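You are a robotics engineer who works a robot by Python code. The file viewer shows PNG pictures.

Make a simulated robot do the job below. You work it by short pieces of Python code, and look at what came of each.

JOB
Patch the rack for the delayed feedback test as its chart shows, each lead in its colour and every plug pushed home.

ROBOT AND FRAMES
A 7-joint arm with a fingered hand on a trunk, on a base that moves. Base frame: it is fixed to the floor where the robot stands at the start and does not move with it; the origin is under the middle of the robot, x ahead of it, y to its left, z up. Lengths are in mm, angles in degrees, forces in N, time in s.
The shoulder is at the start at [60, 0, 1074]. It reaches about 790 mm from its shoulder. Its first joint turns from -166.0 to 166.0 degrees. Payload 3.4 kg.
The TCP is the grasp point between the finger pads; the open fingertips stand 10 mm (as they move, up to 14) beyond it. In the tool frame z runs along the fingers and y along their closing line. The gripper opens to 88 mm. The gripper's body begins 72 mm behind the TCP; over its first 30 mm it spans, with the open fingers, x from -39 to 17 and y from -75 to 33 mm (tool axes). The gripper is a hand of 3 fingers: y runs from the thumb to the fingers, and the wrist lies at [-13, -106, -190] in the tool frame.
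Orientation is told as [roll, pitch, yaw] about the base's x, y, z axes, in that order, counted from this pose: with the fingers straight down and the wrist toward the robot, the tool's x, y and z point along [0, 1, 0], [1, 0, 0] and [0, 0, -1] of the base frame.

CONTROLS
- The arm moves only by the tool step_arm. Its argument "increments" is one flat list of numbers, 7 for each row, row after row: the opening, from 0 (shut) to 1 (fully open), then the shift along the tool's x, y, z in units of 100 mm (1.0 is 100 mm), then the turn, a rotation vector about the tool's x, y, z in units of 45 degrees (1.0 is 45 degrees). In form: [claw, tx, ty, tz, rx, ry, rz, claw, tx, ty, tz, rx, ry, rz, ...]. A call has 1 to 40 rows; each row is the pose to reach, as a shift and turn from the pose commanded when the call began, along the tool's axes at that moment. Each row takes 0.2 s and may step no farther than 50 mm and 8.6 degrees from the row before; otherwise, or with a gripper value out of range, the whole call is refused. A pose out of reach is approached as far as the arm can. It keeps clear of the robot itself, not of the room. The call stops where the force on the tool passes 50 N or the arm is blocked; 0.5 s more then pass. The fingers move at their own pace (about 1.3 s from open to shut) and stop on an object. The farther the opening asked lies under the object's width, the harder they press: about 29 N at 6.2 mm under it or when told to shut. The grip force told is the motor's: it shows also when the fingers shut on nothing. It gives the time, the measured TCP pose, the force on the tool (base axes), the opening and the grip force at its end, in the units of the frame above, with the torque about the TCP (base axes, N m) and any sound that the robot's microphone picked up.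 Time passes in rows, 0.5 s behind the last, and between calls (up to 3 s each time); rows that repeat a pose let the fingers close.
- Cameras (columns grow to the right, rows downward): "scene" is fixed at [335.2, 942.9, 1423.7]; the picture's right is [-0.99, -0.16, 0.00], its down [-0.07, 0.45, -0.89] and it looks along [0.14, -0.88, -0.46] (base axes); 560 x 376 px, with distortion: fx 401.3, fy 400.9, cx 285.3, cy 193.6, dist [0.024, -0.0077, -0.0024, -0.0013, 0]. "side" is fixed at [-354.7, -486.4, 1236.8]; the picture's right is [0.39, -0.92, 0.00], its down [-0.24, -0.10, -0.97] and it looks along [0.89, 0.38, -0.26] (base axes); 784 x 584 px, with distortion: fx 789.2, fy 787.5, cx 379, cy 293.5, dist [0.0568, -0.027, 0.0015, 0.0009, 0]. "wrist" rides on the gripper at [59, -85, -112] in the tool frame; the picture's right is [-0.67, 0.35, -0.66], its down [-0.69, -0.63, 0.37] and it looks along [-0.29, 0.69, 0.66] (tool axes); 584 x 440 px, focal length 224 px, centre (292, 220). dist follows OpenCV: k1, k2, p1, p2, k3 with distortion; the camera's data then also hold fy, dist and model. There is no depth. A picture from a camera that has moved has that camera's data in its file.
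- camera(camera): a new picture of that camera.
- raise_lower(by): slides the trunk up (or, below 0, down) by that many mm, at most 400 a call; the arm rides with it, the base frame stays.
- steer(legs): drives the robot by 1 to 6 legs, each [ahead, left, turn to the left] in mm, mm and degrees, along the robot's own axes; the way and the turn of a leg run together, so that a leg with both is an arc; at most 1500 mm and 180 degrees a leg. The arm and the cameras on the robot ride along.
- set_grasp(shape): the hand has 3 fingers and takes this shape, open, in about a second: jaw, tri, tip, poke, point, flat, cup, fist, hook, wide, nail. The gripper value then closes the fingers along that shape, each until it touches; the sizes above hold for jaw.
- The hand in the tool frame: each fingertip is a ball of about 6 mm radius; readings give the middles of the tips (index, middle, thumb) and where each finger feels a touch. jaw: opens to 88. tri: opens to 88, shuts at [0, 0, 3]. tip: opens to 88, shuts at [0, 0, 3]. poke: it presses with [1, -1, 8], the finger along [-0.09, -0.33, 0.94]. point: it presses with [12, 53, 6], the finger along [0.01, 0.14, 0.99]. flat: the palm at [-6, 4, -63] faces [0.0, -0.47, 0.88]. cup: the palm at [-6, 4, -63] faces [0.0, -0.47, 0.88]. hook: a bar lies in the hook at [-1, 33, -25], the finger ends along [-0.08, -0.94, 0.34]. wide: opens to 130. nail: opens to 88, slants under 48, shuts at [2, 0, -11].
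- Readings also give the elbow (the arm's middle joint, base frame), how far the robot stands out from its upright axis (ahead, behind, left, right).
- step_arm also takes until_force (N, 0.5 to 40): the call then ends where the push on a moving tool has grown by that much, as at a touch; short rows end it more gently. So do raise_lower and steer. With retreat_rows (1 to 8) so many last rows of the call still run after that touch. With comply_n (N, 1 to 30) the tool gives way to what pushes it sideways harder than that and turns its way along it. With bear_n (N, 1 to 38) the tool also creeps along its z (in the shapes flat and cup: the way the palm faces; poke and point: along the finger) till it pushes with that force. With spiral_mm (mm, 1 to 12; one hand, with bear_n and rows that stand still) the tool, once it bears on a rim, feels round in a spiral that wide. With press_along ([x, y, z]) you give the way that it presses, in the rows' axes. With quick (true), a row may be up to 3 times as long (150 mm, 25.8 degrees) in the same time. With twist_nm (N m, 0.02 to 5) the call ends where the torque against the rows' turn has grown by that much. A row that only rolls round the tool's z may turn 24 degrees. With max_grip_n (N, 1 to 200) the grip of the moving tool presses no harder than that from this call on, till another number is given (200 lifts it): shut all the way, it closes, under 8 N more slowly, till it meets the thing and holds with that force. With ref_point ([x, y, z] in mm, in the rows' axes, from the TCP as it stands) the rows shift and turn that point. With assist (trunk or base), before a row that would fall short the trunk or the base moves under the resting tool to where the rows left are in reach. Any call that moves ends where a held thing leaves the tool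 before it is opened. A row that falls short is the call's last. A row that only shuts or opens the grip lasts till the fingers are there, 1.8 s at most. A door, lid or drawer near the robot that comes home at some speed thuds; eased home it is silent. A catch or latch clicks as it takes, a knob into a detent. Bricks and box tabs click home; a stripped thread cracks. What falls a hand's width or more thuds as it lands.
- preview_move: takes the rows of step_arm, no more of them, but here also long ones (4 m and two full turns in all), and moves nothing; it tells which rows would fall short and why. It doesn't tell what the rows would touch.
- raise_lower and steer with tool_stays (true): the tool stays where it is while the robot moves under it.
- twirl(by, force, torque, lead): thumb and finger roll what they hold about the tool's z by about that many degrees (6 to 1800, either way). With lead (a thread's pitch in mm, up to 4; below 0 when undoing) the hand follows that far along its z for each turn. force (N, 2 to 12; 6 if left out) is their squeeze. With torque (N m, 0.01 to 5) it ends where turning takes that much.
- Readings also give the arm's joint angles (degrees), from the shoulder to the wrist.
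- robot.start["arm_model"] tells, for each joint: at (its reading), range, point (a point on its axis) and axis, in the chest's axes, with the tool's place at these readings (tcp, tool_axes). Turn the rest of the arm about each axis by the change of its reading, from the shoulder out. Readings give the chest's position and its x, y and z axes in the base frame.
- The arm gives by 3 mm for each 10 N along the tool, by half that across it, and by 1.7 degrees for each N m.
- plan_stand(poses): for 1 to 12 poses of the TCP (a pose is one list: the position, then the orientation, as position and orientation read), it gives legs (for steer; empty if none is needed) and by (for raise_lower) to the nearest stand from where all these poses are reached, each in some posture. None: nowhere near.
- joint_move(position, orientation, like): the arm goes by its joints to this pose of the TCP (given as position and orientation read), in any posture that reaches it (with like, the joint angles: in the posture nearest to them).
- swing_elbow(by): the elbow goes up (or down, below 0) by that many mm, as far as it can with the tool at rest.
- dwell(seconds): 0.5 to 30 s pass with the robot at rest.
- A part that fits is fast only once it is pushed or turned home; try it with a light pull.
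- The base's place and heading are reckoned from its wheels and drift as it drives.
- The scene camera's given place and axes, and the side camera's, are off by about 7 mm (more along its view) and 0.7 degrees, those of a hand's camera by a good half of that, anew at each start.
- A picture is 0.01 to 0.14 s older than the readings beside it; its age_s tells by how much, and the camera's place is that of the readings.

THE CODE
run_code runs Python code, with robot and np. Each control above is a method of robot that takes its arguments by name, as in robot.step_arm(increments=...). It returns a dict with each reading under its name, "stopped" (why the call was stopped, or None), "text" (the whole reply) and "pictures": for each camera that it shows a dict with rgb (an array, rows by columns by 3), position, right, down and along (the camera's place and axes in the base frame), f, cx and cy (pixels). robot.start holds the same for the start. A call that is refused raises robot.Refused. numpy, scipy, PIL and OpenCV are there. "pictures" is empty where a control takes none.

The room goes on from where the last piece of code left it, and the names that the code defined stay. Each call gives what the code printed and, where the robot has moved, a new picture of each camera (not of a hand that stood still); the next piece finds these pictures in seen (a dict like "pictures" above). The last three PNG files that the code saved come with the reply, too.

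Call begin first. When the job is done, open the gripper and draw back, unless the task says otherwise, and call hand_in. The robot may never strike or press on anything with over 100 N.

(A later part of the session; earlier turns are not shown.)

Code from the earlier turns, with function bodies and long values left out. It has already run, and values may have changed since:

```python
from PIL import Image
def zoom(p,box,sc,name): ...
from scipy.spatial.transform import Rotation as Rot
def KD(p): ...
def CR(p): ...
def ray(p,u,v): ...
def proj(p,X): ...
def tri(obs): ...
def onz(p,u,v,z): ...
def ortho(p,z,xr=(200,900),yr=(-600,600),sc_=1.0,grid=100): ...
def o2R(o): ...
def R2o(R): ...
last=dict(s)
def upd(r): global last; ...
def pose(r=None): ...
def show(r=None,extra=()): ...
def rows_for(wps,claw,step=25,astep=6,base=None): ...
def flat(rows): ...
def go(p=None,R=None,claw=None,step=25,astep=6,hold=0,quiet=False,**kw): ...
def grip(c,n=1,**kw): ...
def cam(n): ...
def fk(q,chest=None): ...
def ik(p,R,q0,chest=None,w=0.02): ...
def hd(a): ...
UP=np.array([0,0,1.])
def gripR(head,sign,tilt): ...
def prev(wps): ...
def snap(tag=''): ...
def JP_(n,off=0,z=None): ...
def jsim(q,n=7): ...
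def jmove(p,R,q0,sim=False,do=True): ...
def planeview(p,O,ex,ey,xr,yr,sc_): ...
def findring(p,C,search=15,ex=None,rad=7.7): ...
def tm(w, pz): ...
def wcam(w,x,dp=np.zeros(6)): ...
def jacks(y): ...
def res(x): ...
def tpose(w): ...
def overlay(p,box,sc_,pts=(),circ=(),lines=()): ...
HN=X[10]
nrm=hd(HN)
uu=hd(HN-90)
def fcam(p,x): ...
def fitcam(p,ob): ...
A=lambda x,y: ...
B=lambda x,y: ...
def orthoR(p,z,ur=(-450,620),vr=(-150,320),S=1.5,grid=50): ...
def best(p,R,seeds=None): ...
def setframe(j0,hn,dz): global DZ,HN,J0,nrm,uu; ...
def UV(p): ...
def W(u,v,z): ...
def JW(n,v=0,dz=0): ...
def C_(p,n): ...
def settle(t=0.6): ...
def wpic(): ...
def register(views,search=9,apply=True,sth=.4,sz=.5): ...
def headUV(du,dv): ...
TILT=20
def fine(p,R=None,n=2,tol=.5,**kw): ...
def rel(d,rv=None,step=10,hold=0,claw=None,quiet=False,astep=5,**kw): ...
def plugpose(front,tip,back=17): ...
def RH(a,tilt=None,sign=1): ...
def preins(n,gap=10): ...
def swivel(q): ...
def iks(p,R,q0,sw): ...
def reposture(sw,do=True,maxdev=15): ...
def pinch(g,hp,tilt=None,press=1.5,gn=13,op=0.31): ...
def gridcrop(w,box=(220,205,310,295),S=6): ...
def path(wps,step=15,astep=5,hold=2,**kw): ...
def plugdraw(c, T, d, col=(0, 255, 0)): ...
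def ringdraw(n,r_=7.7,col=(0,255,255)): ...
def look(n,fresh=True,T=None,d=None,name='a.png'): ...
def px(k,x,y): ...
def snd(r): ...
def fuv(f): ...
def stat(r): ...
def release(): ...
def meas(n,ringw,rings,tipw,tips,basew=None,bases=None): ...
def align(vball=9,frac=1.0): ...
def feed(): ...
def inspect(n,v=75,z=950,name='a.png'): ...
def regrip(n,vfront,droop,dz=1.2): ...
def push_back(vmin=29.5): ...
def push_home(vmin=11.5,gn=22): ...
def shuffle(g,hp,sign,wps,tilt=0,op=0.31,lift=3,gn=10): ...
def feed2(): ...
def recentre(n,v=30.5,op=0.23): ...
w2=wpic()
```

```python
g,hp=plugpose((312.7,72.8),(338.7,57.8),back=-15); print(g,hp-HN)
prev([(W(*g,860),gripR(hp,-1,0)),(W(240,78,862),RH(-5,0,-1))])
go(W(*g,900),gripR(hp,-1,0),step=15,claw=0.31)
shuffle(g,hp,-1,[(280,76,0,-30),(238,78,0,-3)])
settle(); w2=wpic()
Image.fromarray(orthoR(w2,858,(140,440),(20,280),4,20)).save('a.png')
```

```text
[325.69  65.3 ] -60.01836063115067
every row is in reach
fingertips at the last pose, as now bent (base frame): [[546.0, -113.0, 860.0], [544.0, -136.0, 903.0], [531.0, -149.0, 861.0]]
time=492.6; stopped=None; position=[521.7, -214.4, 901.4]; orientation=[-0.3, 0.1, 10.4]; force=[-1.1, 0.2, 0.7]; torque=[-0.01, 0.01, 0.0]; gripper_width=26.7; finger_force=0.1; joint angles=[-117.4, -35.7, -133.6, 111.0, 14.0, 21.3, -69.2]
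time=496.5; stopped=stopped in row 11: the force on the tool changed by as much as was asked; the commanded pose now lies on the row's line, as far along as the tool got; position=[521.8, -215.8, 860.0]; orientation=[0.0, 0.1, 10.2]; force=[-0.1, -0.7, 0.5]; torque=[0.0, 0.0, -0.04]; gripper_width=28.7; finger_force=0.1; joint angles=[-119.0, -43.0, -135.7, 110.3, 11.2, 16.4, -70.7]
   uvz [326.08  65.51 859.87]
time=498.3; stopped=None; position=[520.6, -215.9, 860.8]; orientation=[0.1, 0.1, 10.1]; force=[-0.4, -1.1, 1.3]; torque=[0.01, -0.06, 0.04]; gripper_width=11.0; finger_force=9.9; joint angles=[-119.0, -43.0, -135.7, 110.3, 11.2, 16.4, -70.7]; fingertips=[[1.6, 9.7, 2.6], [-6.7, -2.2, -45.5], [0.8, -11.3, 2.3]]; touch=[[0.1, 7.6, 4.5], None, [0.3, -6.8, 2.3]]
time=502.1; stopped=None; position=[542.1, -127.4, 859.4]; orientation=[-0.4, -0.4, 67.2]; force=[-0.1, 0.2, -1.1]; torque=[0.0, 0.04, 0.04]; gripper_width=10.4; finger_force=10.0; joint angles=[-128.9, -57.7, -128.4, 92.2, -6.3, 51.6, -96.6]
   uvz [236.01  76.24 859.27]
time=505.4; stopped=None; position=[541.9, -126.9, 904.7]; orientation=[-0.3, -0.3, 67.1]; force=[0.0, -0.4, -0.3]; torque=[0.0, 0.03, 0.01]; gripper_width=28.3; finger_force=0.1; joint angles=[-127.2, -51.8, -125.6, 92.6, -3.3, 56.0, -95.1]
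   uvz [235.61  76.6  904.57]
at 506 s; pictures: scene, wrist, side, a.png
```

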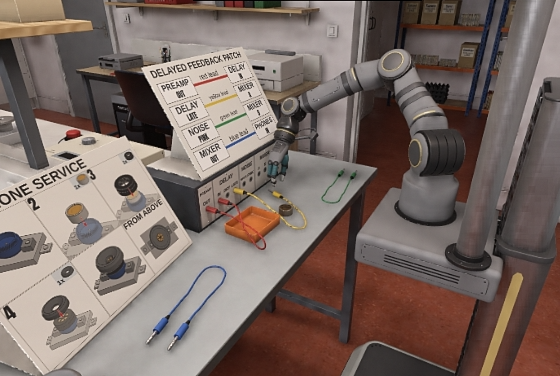

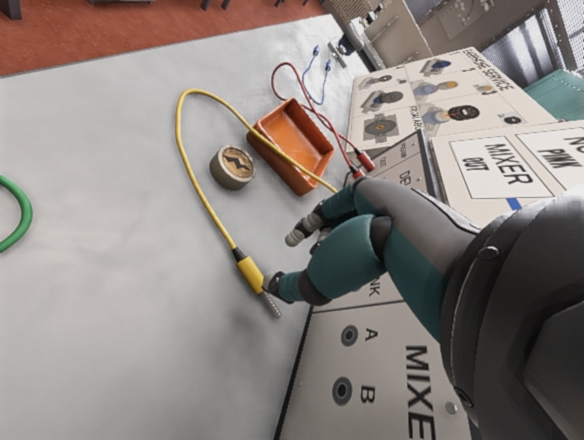

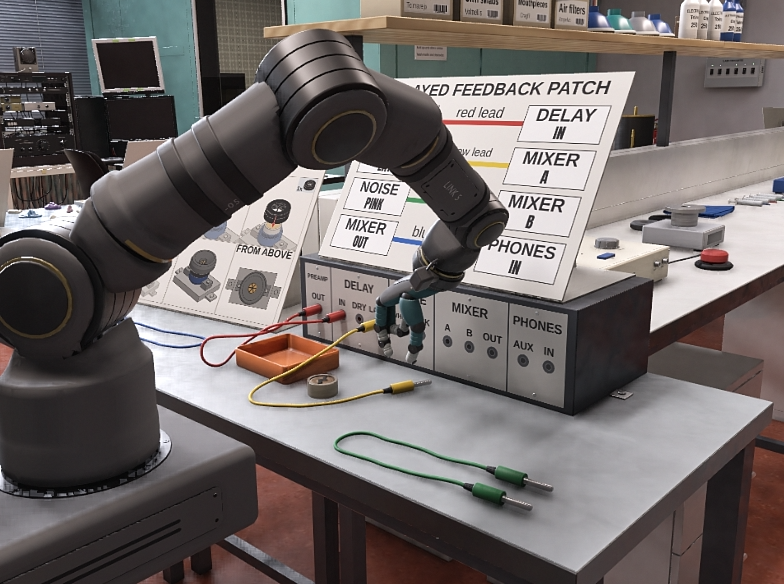

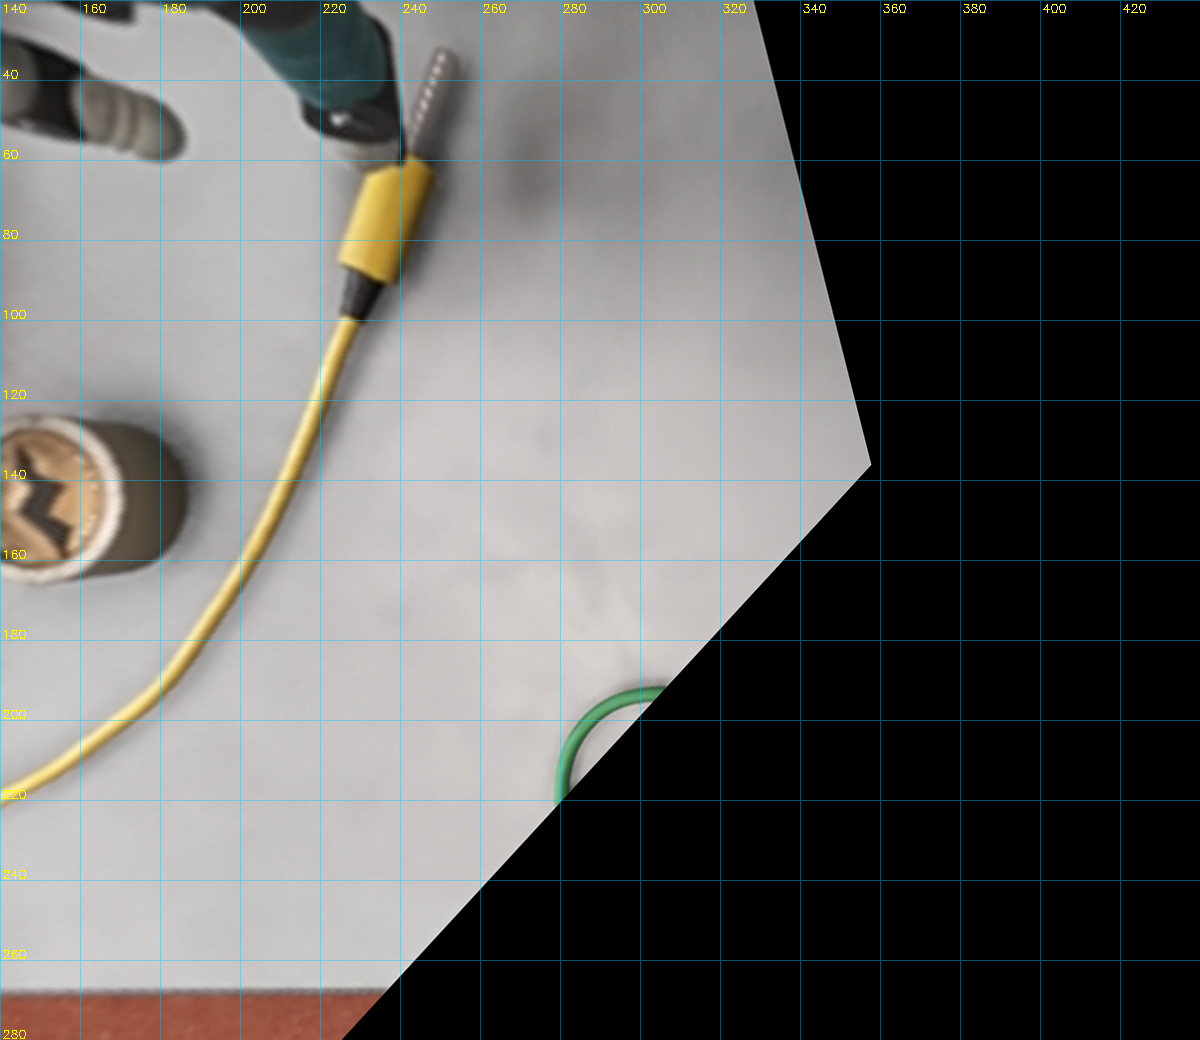

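```python
go(W(260,110,1000),RH(-5,0,-1))
go(W(300,110,1120),RH(90,0))
go(W(240,110,1080),RH(30,12))
go(W(236,95,990),RH(0))
print(swivel(np.array(last['joint angles'])),UV(last['elbow']))
```

```text
time=507.4; stopped=None; position=[501.8, -140.1, 1000.9]; orientation=[0.0, 0.4, 65.7]; force=[0.1, 0.3, -0.2]; torque=[0.03, -0.02, 0.0]; gripper_width=28.3; finger_force=0.0; joint angles=[-113.8, -37.7, -115.7, 96.7, 3.4, 66.6, -93.7]
time=511.0; stopped=None; position=[489.6, -176.2, 1121.3]; orientation=[0.2, 0.1, -19.9]; force=[0.2, 0.3, -0.5]; torque=[0.03, -0.02, -0.03]; gripper_width=27.9; finger_force=0.1; joint angles=[-85.4, 30.3, -118.5, 112.3, 53.7, 57.2, -48.9]
time=514.1; stopped=None; position=[507.2, -119.1, 1078.2]; orientation=[12.1, -0.2, -79.8]; force=[1.7, 0.1, 0.9]; torque=[0.04, -0.01, -0.03]; gripper_width=27.9; finger_force=0.1; joint angles=[-86.4, 69.6, -116.0, 118.6, 55.9, 62.7, 24.5]
time=515.8; stopped=None; position=[525.3, -121.3, 990.3]; orientation=[19.8, -0.1, -109.8]; force=[0.7, 0.1, -0.1]; torque=[0.02, 0.0, 0.01]; gripper_width=27.9; finger_force=0.1; joint angles=[-83.1, 87.4, -104.0, 116.6, 59.3, 66.0, 64.6]
93.61751919150197 [ -14.86  440.74 1099.97]
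at 516 s; pictures: scene, wrist, side
```

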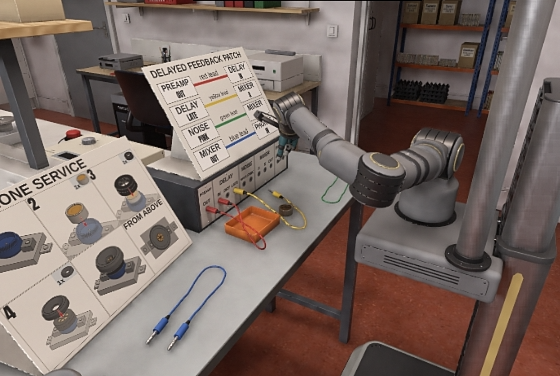

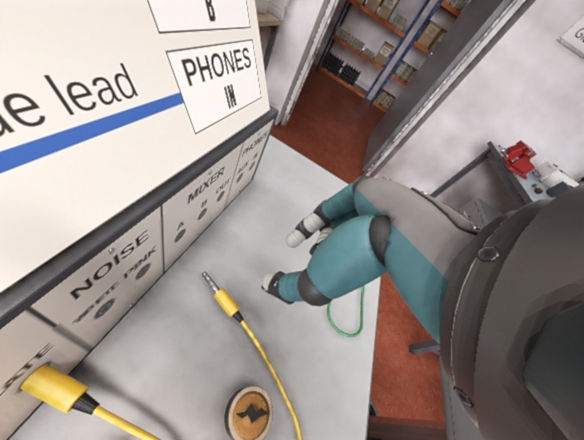

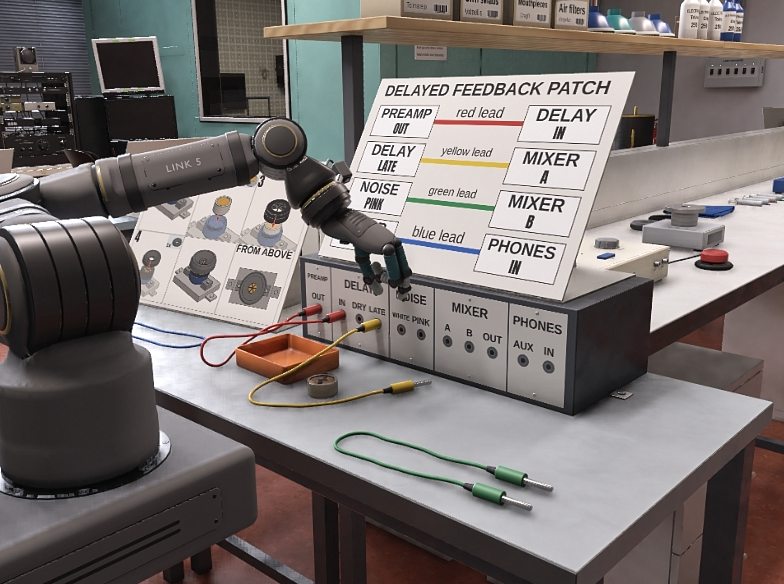

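```python
reposture(60)
go(W(232,92,930),RH(-20),step=15); settle(); w2=wpic()
Image.fromarray(orthoR(w2,858,(190,280),(20,120),8,10)).save('a.png')
```

```text
[-87.  57. -91. 117.  25.  48.  88.] 60
time=517.2; stopped=None; position=[525.7, -121.3, 990.1]; orientation=[19.7, -0.4, -109.5]; force=[0.0, -0.3, 0.5]; torque=[0.02, -0.01, 0.01]; gripper_width=27.9; finger_force=0.0; joint angles=[-87.0, 57.4, -90.4, 116.5, 25.0, 48.0, 87.8]
swivel 60.05817447275735 [  22.24  458.56 1222.47]
time=518.7; stopped=None; position=[529.4, -117.7, 929.5]; orientation=[19.9, 0.2, -130.1]; force=[0.7, 0.1, -0.4]; torque=[-0.02, -0.05, 0.03]; gripper_width=27.9; finger_force=0.1; joint angles=[-77.1, 69.3, -81.3, 105.9, 30.7, 60.9, 107.7]
at 519 s; pictures: scene, wrist, side, a.png
```

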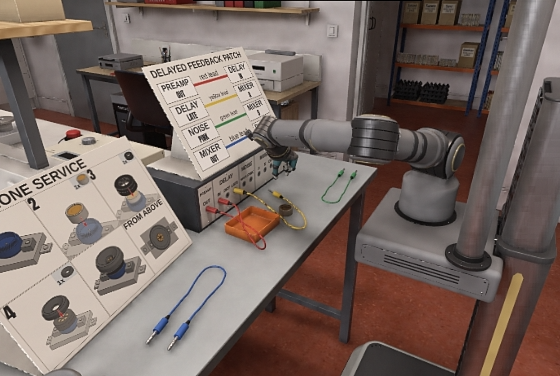

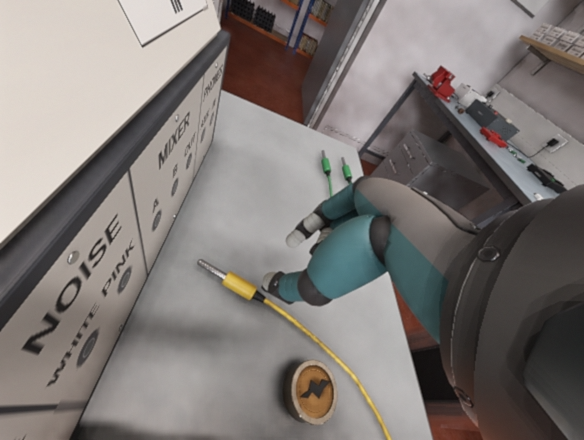

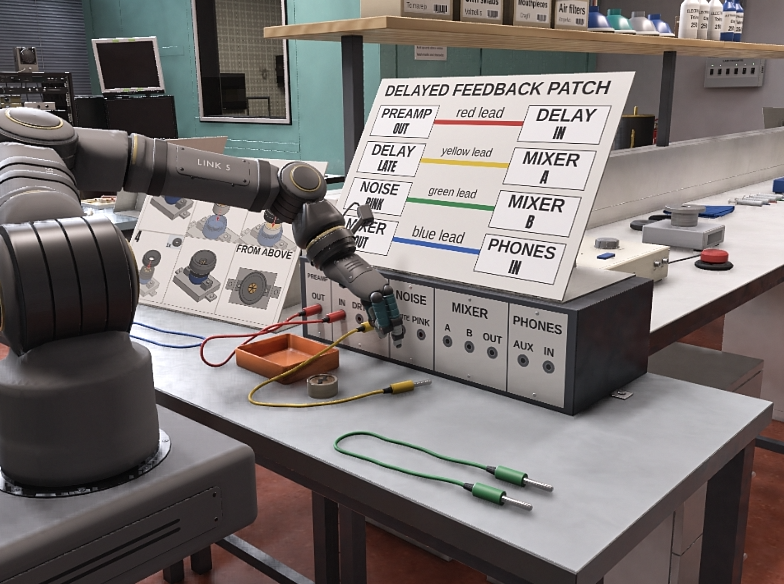

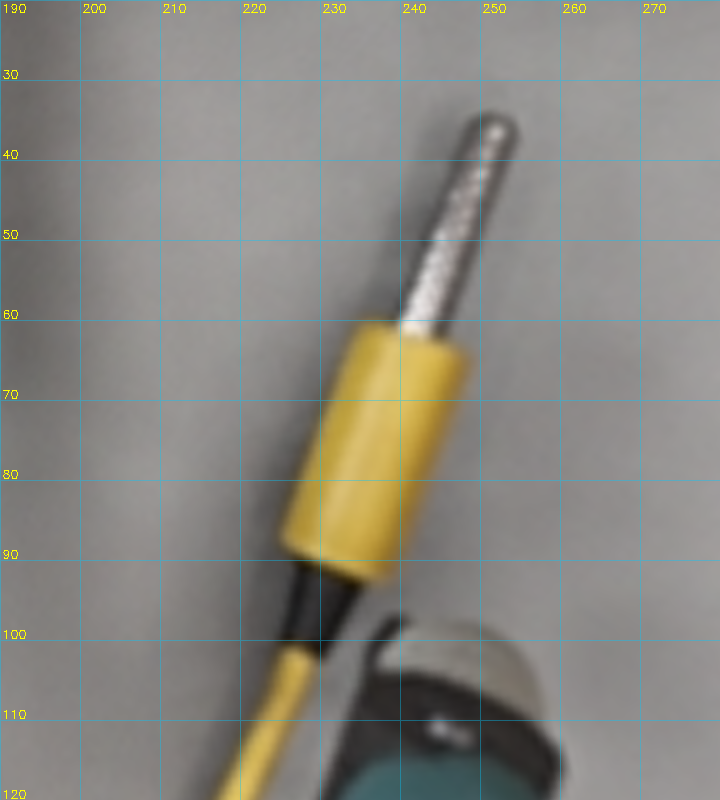

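```python
g,hp=plugpose((242,62.3),(252.4,34.3),back=18.5)
r=go(W(*g,905),gripR(hp,1,TILT),step=10,claw=0.31)
r=go(W(*g,872),gripR(hp,1,TILT),step=4,until_force=2.5)
def pinch2(g,hp,press=2.3,gn=13):
    Rg=gripR(hp,1,TILT); G=W(*g,860)
    r=go(G+UP*10,Rg,step=8,hold=2,quiet=True)
    if r['stopped']: return False
    e=G-pose()[0]; e[2]=-15; r=rel(e*[1.4,1.4,1],step=1.2,until_force=2.0,quiet=True); print('touch',r.get('touch'),'aim',g)
    z=UV(pose()[0])[2]
    if not r['stopped'] or z>863: print('unexpected height',z); return False
    r=rel(-UP*press,step=1,hold=2,quiet=True); print('pressed',r.get('mean force'),r.get('touch'),UV(pose()[0]))
    r=grip(0.0,2,max_grip_n=6); r=grip(0.0,1,max_grip_n=gn); show(r,['fingertips','touch']); print(UV(pose()[0]))
    if not 5<r['gripper_width']<16: return False
    r=rel(UP*12,step=4,hold=1,quiet=True); show(r,['fingertips','touch'])
    return r['gripper_width']>5 and not r['stopped']
if not r['stopped'] and pinch2(g,hp):
    r=path([(W(245,76,905),RH(-8)),preins('A',14)],step=10,astep=4,hold=3)
    look('A')
```

```text
time=520.3; stopped=None; position=[538.4, -126.0, 905.1]; orientation=[19.8, 0.2, -130.0]; force=[0.0, 0.8, -0.4]; torque=[0.04, 0.01, 0.0]; gripper_width=27.9; finger_force=0.1; joint angles=[-73.5, 71.6, -77.7, 103.4, 32.4, 58.8, 108.7]
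time=522.5; stopped=None; position=[539.4, -125.7, 872.6]; orientation=[20.2, -0.2, -129.9]; force=[0.5, 0.8, -0.2]; torque=[-0.03, -0.01, -0.01]; gripper_width=27.9; finger_force=0.1; joint angles=[-72.3, 74.8, -73.9, 102.9, 34.4, 55.9, 110.9]
time=526.0; stopped=stopped in row 11: the force on the tool changed by as much as was asked; the commanded pose now lies on the row's line, as far along as the tool got; position=[539.3, -125.7, 860.2]; orientation=[20.7, 0.0, -130.5]; force=[0.9, -0.7, 0.5]; torque=[-0.03, 0.03, 0.0]; gripper_width=27.4; finger_force=0.1; joint angles=[-71.8, 75.9, -72.4, 102.7, 35.4, 54.9, 112.2]
   uvz [235.36  79.45 860.07]
touch [[-5.2, 21.0, 9.6], None, None] aim [235.56  79.64]
pressed [-0.56, -0.33, 5.38] [[-3.8, 19.5, 8.4], None, [-4.2, -22.1, 9.1]] [235.74  79.64 859.97]
time=528.8; stopped=None; position=[540.0, -125.8, 859.8]; orientation=[20.3, 0.4, -130.4]; force=[0.2, 2.2, 4.8]; torque=[0.1, -0.05, 0.02]; gripper_width=11.4; finger_force=13.2; joint angles=[-71.6, 75.6, -72.2, 102.6, 35.6, 54.8, 111.9]; fingertips=[[0.7, 8.7, 2.9], [-7.0, -3.0, -44.3], [1.2, -13.2, 1.9]]; touch=[[1.3, 5.4, 2.7], None, [-1.4, -9.8, 4.1]]
[235.22  78.76 859.67]
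time=530.0; stopped=None; position=[540.2, -127.2, 869.4]; orientation=[20.2, 0.3, -130.4]; force=[0.7, 0.3, -0.7]; torque=[0.01, 0.01, 0.01]; gripper_width=9.0; finger_force=6.3; joint angles=[-71.8, 74.6, -73.4, 102.7, 34.7, 55.7, 111.3]; fingertips=[[-0.2, 9.4, 4.3], [-6.8, -1.9, -49.0], [2.1, -12.4, 1.9]]; touch=[[0.8, 5.6, 3.5], None, [0.6, -7.5, 1.9]]
time=532.0; stopped=None; position=[549.0, -148.7, 908.3]; orientation=[19.9, -0.2, -109.9]; force=[0.4, 0.8, 0.9]; torque=[0.04, 0.04, 0.0]; gripper_width=10.0; finger_force=6.1; joint angles=[-73.5, 62.9, -75.4, 112.7, 31.2, 37.8, 89.6]
   uvz [253.73  62.56 908.17]
drawn tip rel. jack u,v,z [ 0.01 15.62 -0.29] yaw -0.1762637204992797 pitch -0.15540902086592223
at 532 s; pictures: scene, wrist, side, a.png
```

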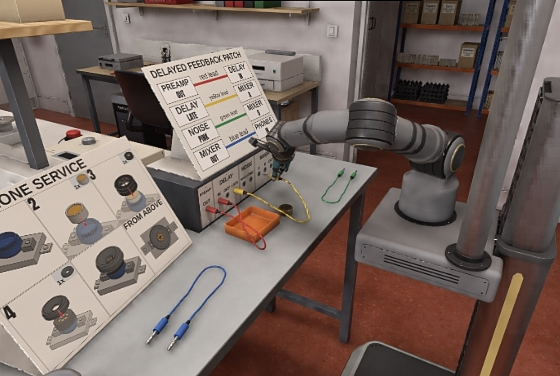

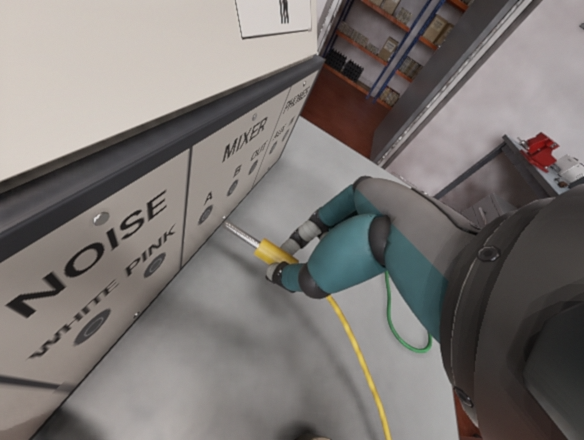

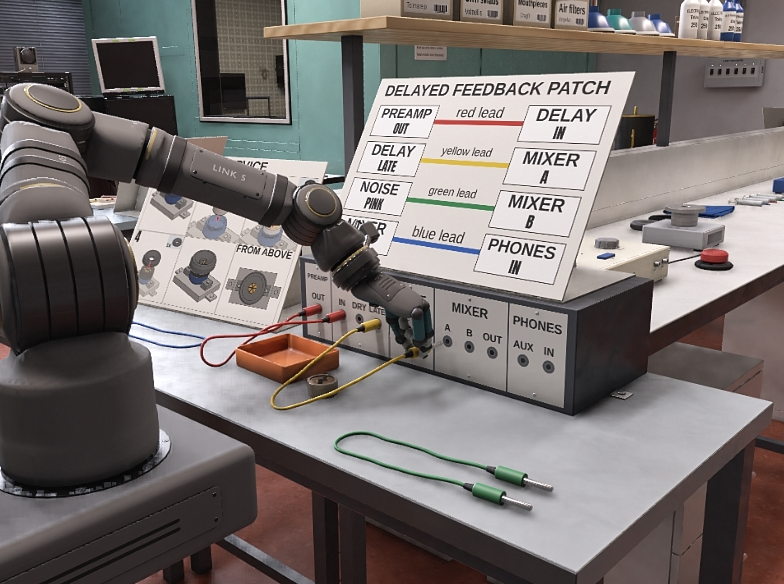

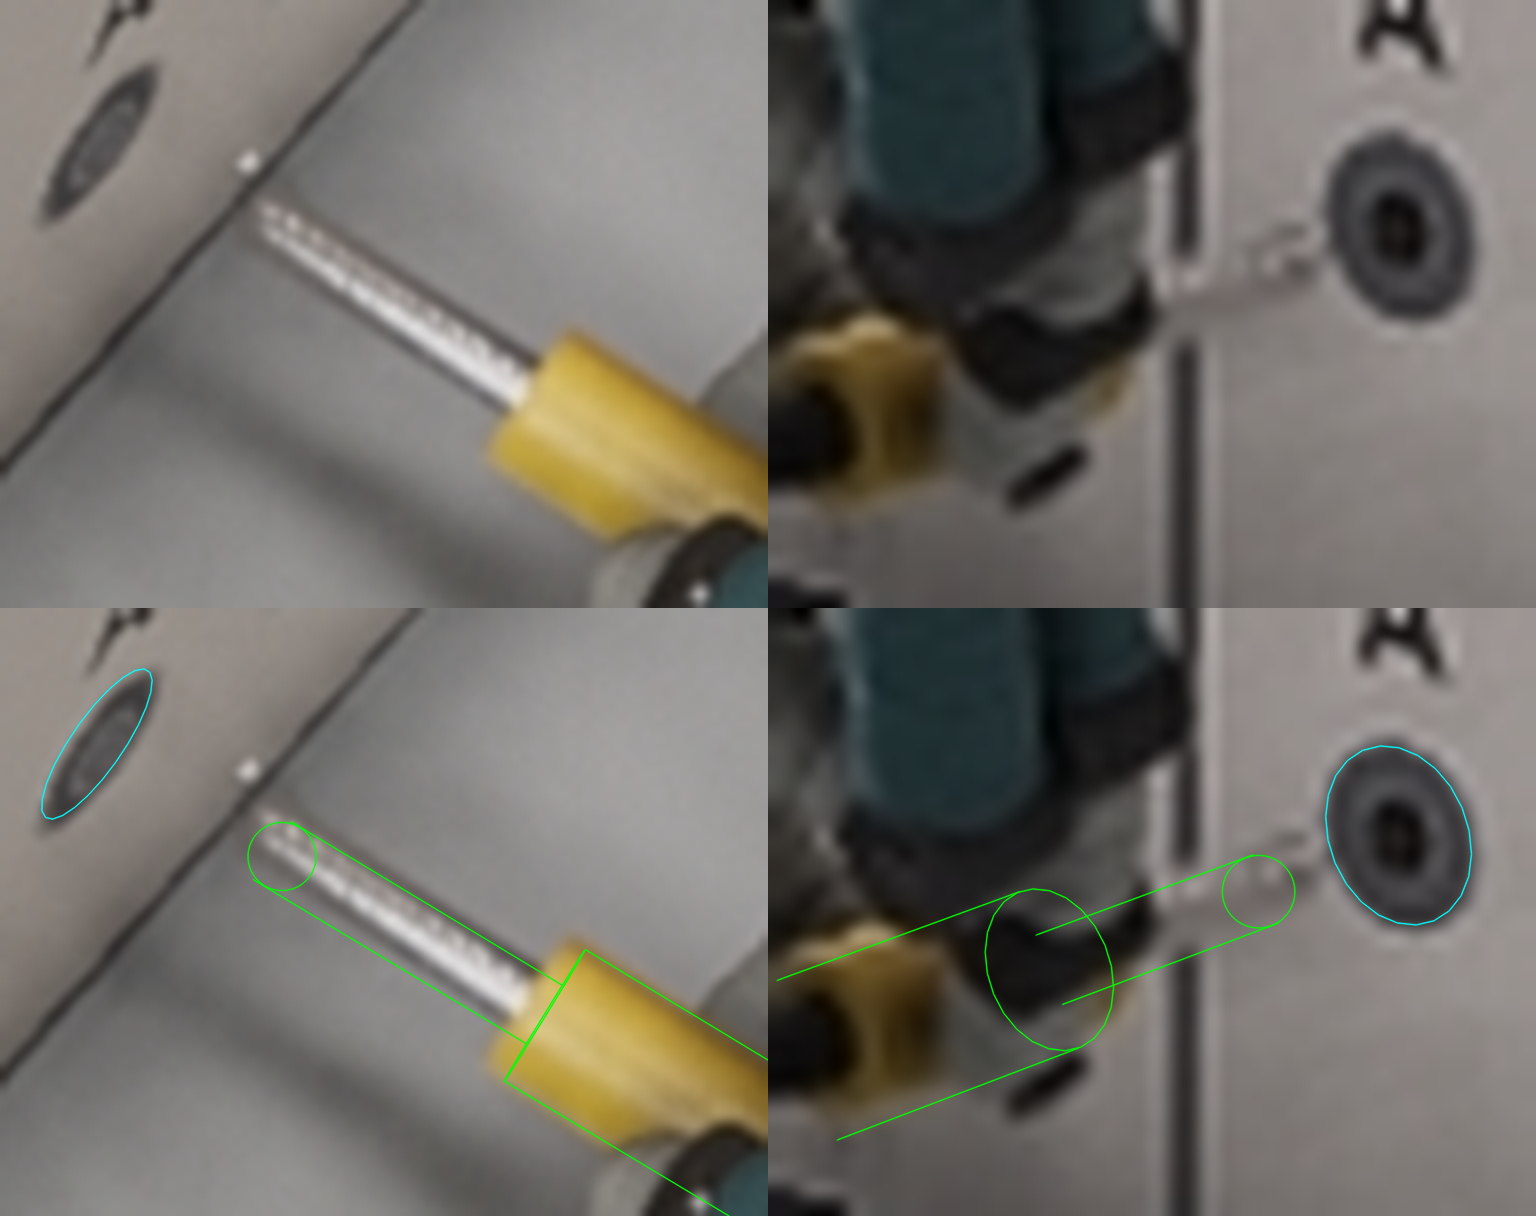

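```python
meas('A',(100,143),(1401,228),(275,221),(1288,261),(530,391),(1073,342))
align(); ok=feed2(); print(ok); look('A')
```

```text
tip ball rel [ 1.27 16.56  1.56] [0.11 0.11]
base rel [ 0.24 43.32  1.02] [0. 0.] len 26.778836831125993 yaw left -2.201239185281929 pitch 1.1632856565762535
time=535.9; stopped=stopped in row 12: the force on the tool changed by as much as was asked; the commanded pose now lies on the row's line, as far along as the tool got; position=[572.2, -158.7, 908.7]; orientation=[18.7, -0.2, -107.6]; force=[-1.1, 0.3, -0.5]; torque=[0.01, -0.01, 0.02]; gripper_width=8.7; finger_force=9.2; joint angles=[-67.7, 63.6, -73.2, 106.1, 30.6, 38.8, 87.5]
   uvz [255.31  37.34 908.57]
first stop [255.31  37.34 908.57] [[1.5, 6.3, 3.5], None, [0.4, -8.9, 2.2]]
[254.79  35.3  907.07] F [ 1.3  4.3 -0.3] 10.7 12.4 []
       [[-0.1, 5.7, 3.2], None, [-0.6, -7.9, 1.1]]
[255.26  30.99 908.27] F [-0.2  3.6  0.7] 10.2 13.1 []
       [[0.4, 6.0, 3.0], None, [0.3, -7.6, 1.6]]
[254.23  28.7  908.47] F [-0.1  6.5  0. ] 10.2 13.6 []
       [[1.0, 5.7, 3.6], None, [-1.0, -7.9, 1.8]]
[254.93  27.39 908.37] F [ 0.6 10.  -0.9] 9.1 13.1 []
       [[0.7, 6.6, 3.2], None, [-0.7, -7.8, 1.5]]
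True
drawn tip rel. jack u,v,z [ -0.39 -20.71  -0.85] yaw 1.8842945134284548 pitch -1.4372773369400478
at 540 s; pictures: scene, wrist, side, a.png
```

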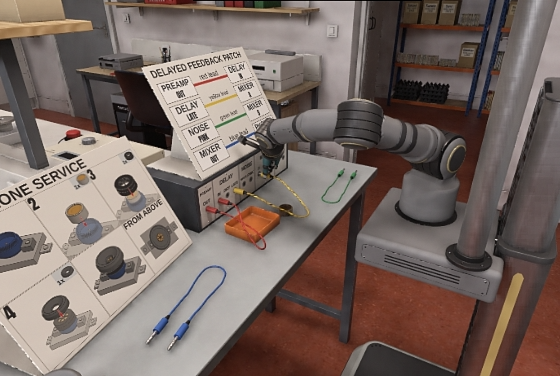

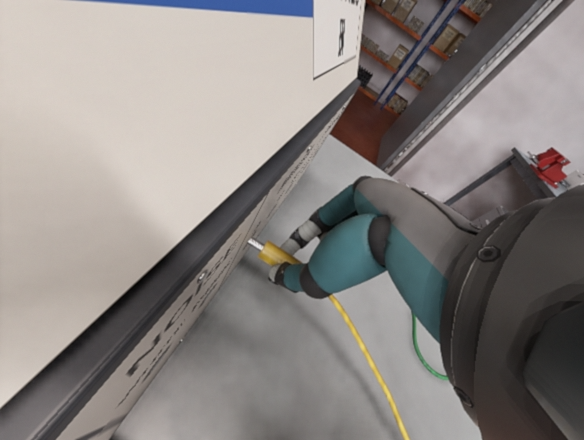

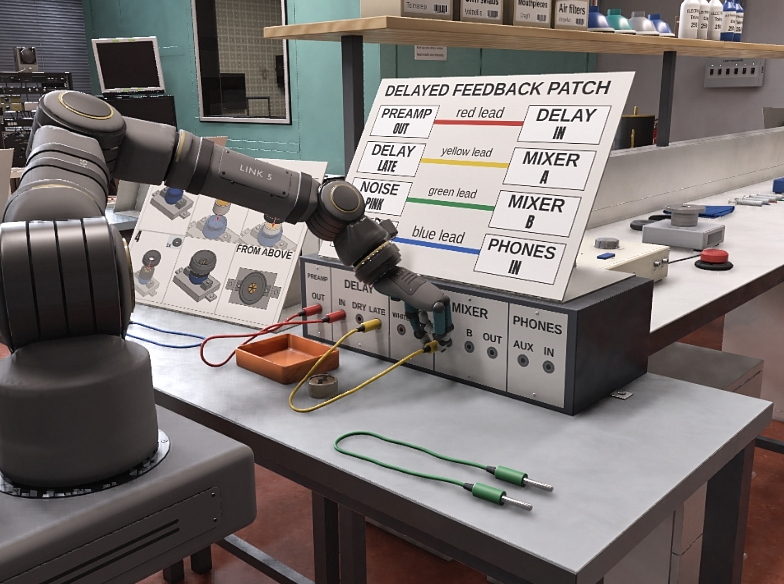

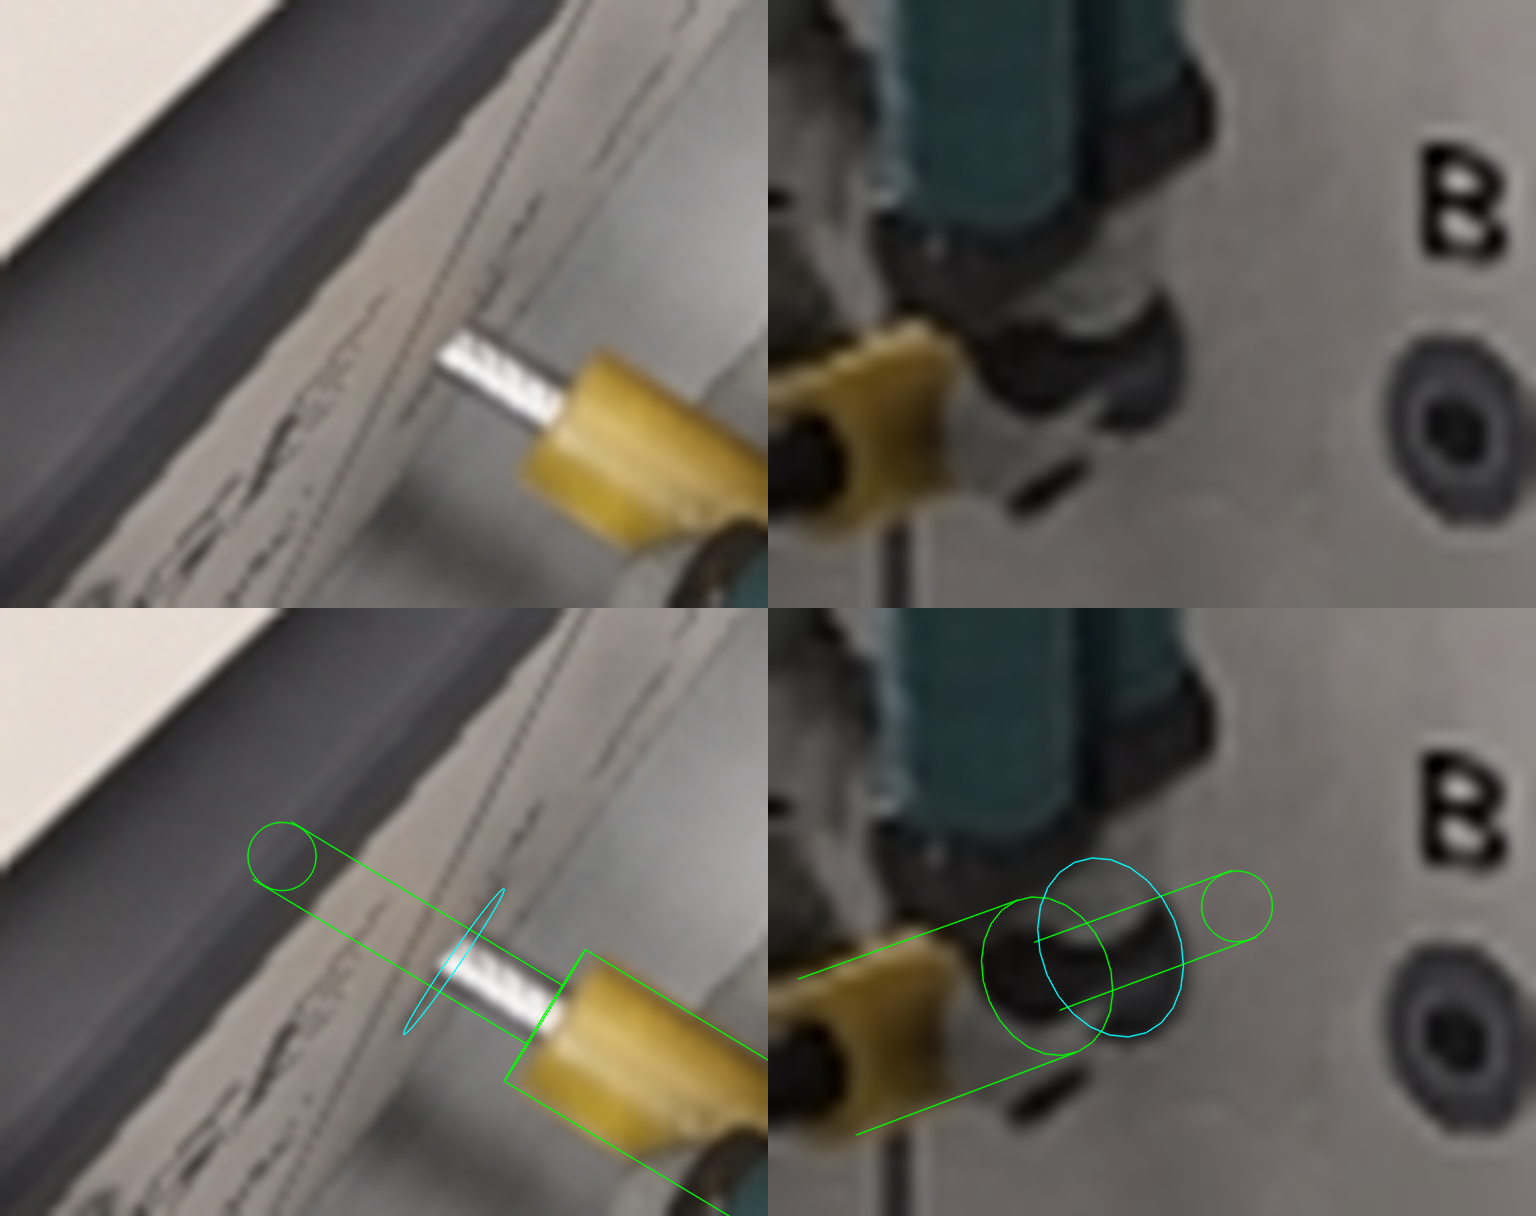

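```python
if recentre('A') and push_home():
    release(); w5=inspect('A')
else: look('A',T=JW('A',-30),d=nrm)
```

```text
err [-0.6  1.1  0.1]
[253.92  29.03 908.87] F [-0.4  0.1  0.6] 9.7 5.8 []
[[0.8, 6.9, 3.9], None, [0.0, -7.1, 3.8]] [[0.0, 10.7, 3.5], [-6.3, -1.5, -49.3], [-0.5, -10.7, 2.3]]
[253.31  27.02 910.67] F [-1.5  5.9  2.1] 9.2 22.2 []
       [[-0.1, 6.5, 4.5], None, [-0.8, -6.9, 3.3]]
[253.8   24.82 908.77] F [-0.4 10.7  2.8] 8.5 22.3 []
       [[-0.2, 6.5, 4.0], None, [-1.4, -6.3, 2.3]]
[253.18  22.81 908.97] F [-0.6 14.1  4.4] 8.5 22.0 []
       [[0.0, 7.0, 3.5], None, [-3.3, -5.7, 2.7]]
[254.23  17.44 910.47] F [-1.2 11.7  2.6] 8.7 21.9 []
       [[0.5, 6.7, 3.1], None, [-1.4, -5.8, 2.7]]
[252.81  16.15 909.27] F [-1.1 11.   2.8] 8.7 22.2 ['heard: snap']
       [[-0.3, 7.2, 3.5], None, [-1.0, -6.1, 2.7]]
[254.27  13.39 909.67] F [-2.2 13.1  3. ] 8.7 21.7 []
       [[-0.6, 6.8, 3.4], None, [-0.7, -5.7, 2.9]]
[254.22  12.98 909.77] F [-2.9 15.6  3.4] 8.8 21.9 []
       [[-0.5, 6.8, 3.2], None, [-0.3, -6.0, 3.0]]
snapped True [0.05, 0.05, -0.03]
[252.02  14.83 910.17] F [-1.6  6.6  2.9] 8.9 21.9 []
[252.86  17.19 909.97] F [-0.8  2.5  2.6] 8.9 22.1 []
[252.91  17.6  909.87] F [-1.1 -0.3  3. ] 8.9 22.4 []
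[253.17  16.86 908.57] F [-0.1 -0.   1.4] 25.0 0.1 []
[253.53  30.01 939.47] F [-0.1 -0.4 -0.9] 25.3 0.0 []
time=561.7; stopped=None; position=[538.5, -143.0, 949.7]; orientation=[20.1, 0.0, -109.8]; force=[-0.2, -0.1, 0.1]; torque=[0.0, -0.02, 0.04]; gripper_width=25.3; finger_force=0.0; joint angles=[-78.6, 58.4, -81.9, 115.1, 27.3, 41.2, 88.7]
at 562 s; pictures: scene, wrist, side, a.png
```

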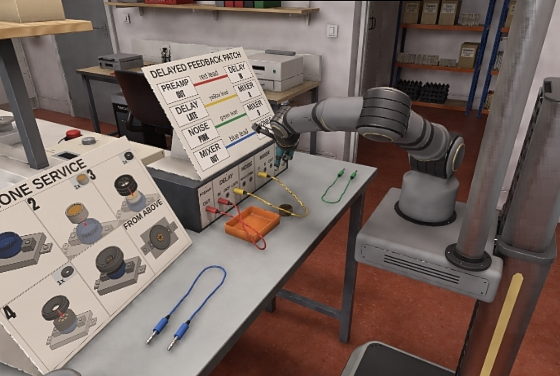

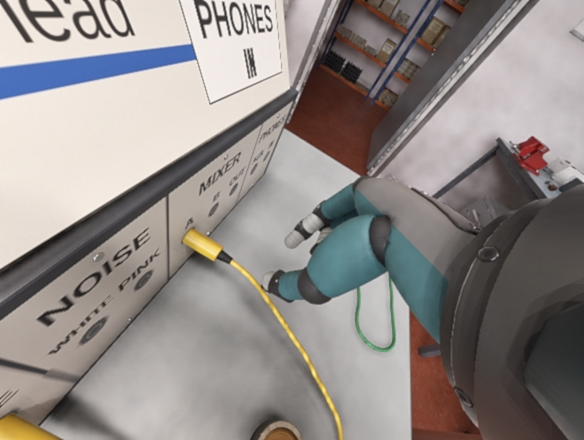

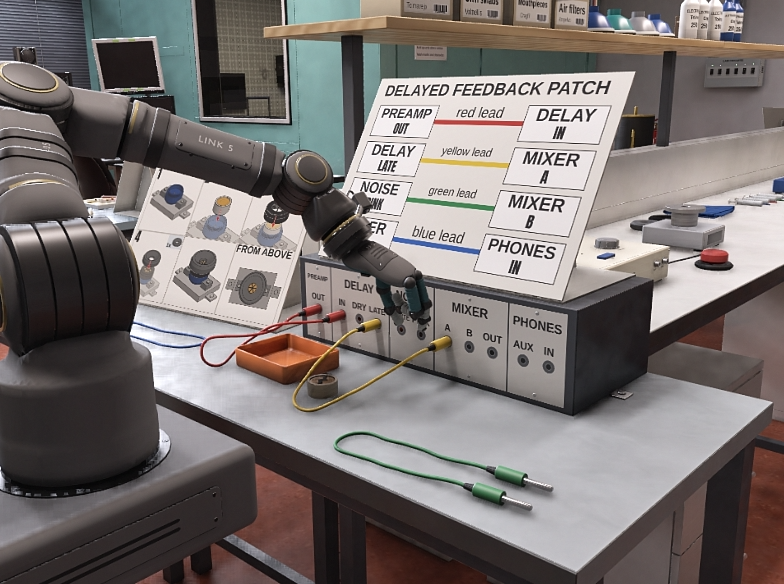

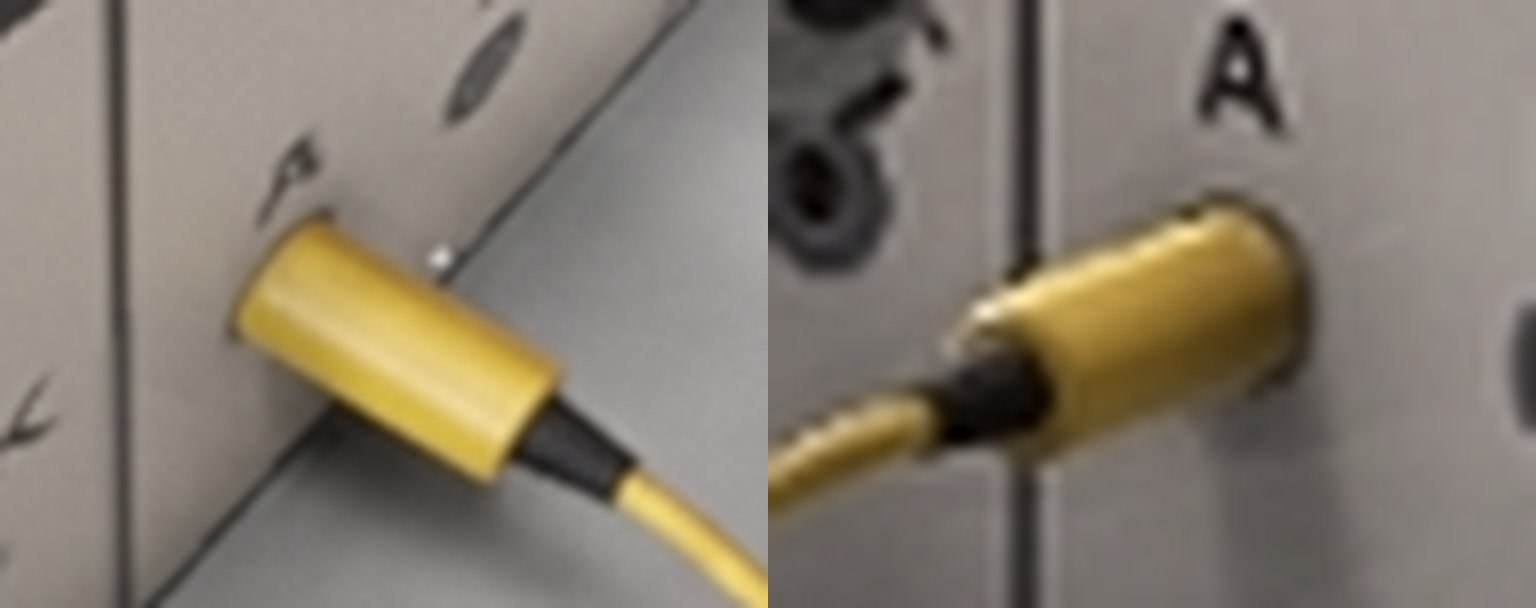

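```python
prev([(W(400,150,980),RH(-45)),(W(470,187,930),RH(-83)),(W(477,185,860),RH(-83))])
q=np.array(last['joint angles'])
for sw in (45,60,75,90):
    q2,e=iks(W(477,185,860),RH(-83),np.array([-40,70,-70,100,30,60,140.]),sw); print(sw,q2.round(0),round(e,1),UV(fk(q2)[2][3]),UV(fk(q2)[2][5]))
go(W(400,150,980),RH(-45))
go(W(466,187,930),RH(-83)); settle(); w2=wpic(); print(UV(last['elbow']))
Image.fromarray(orthoR(w2,858,(430,540),(150,260),8,10)).save('a.png')
```

```text
every row is in reach
fingertips at the last pose, as now bent (base frame): [[339.0, -313.0, 857.0], [366.0, -297.0, 895.0], [377.0, -323.0, 857.0]]
45 [-20.  61. -54.  94.  12.  68. 147.] 0.0 [ 184.91  269.44 1189.11] [ 387.77   89.29 1033.98]
60 [-26.  71. -66.  94.  27.  71. 137.] 0.0 [ 156.15  263.24 1151.31] [ 387.77   89.29 1033.97]
75 [-30.  82. -76.  94.  40.  77. 128.] 0.0 [ 137.35  261.31 1107.28] [ 387.77   89.28 1033.97]
90 [-32.  94. -85.  94.  52.  84. 121.] 0.0 [ 129.81  263.79 1060.04] [ 387.77   89.28 1033.97]
time=564.5; stopped=None; position=[418.5, -256.2, 980.2]; orientation=[20.0, -0.4, -154.7]; force=[0.2, -0.3, -0.7]; torque=[0.03, 0.04, -0.02]; gripper_width=25.3; finger_force=0.0; joint angles=[-59.0, 64.5, -89.0, 110.7, 25.7, 64.0, 105.2]
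time=566.5; stopped=None; position=[359.3, -305.9, 929.0]; orientation=[20.1, 0.1, 167.1]; force=[0.4, -0.8, 0.2]; torque=[-0.03, -0.04, 0.02]; gripper_width=25.3; finger_force=0.1; joint angles=[-33.8, 73.5, -81.2, 96.2, 32.4, 81.6, 127.2]
[ 126.65  276.95 1149.87]
at 567 s; pictures: scene, wrist, side, a.png
```

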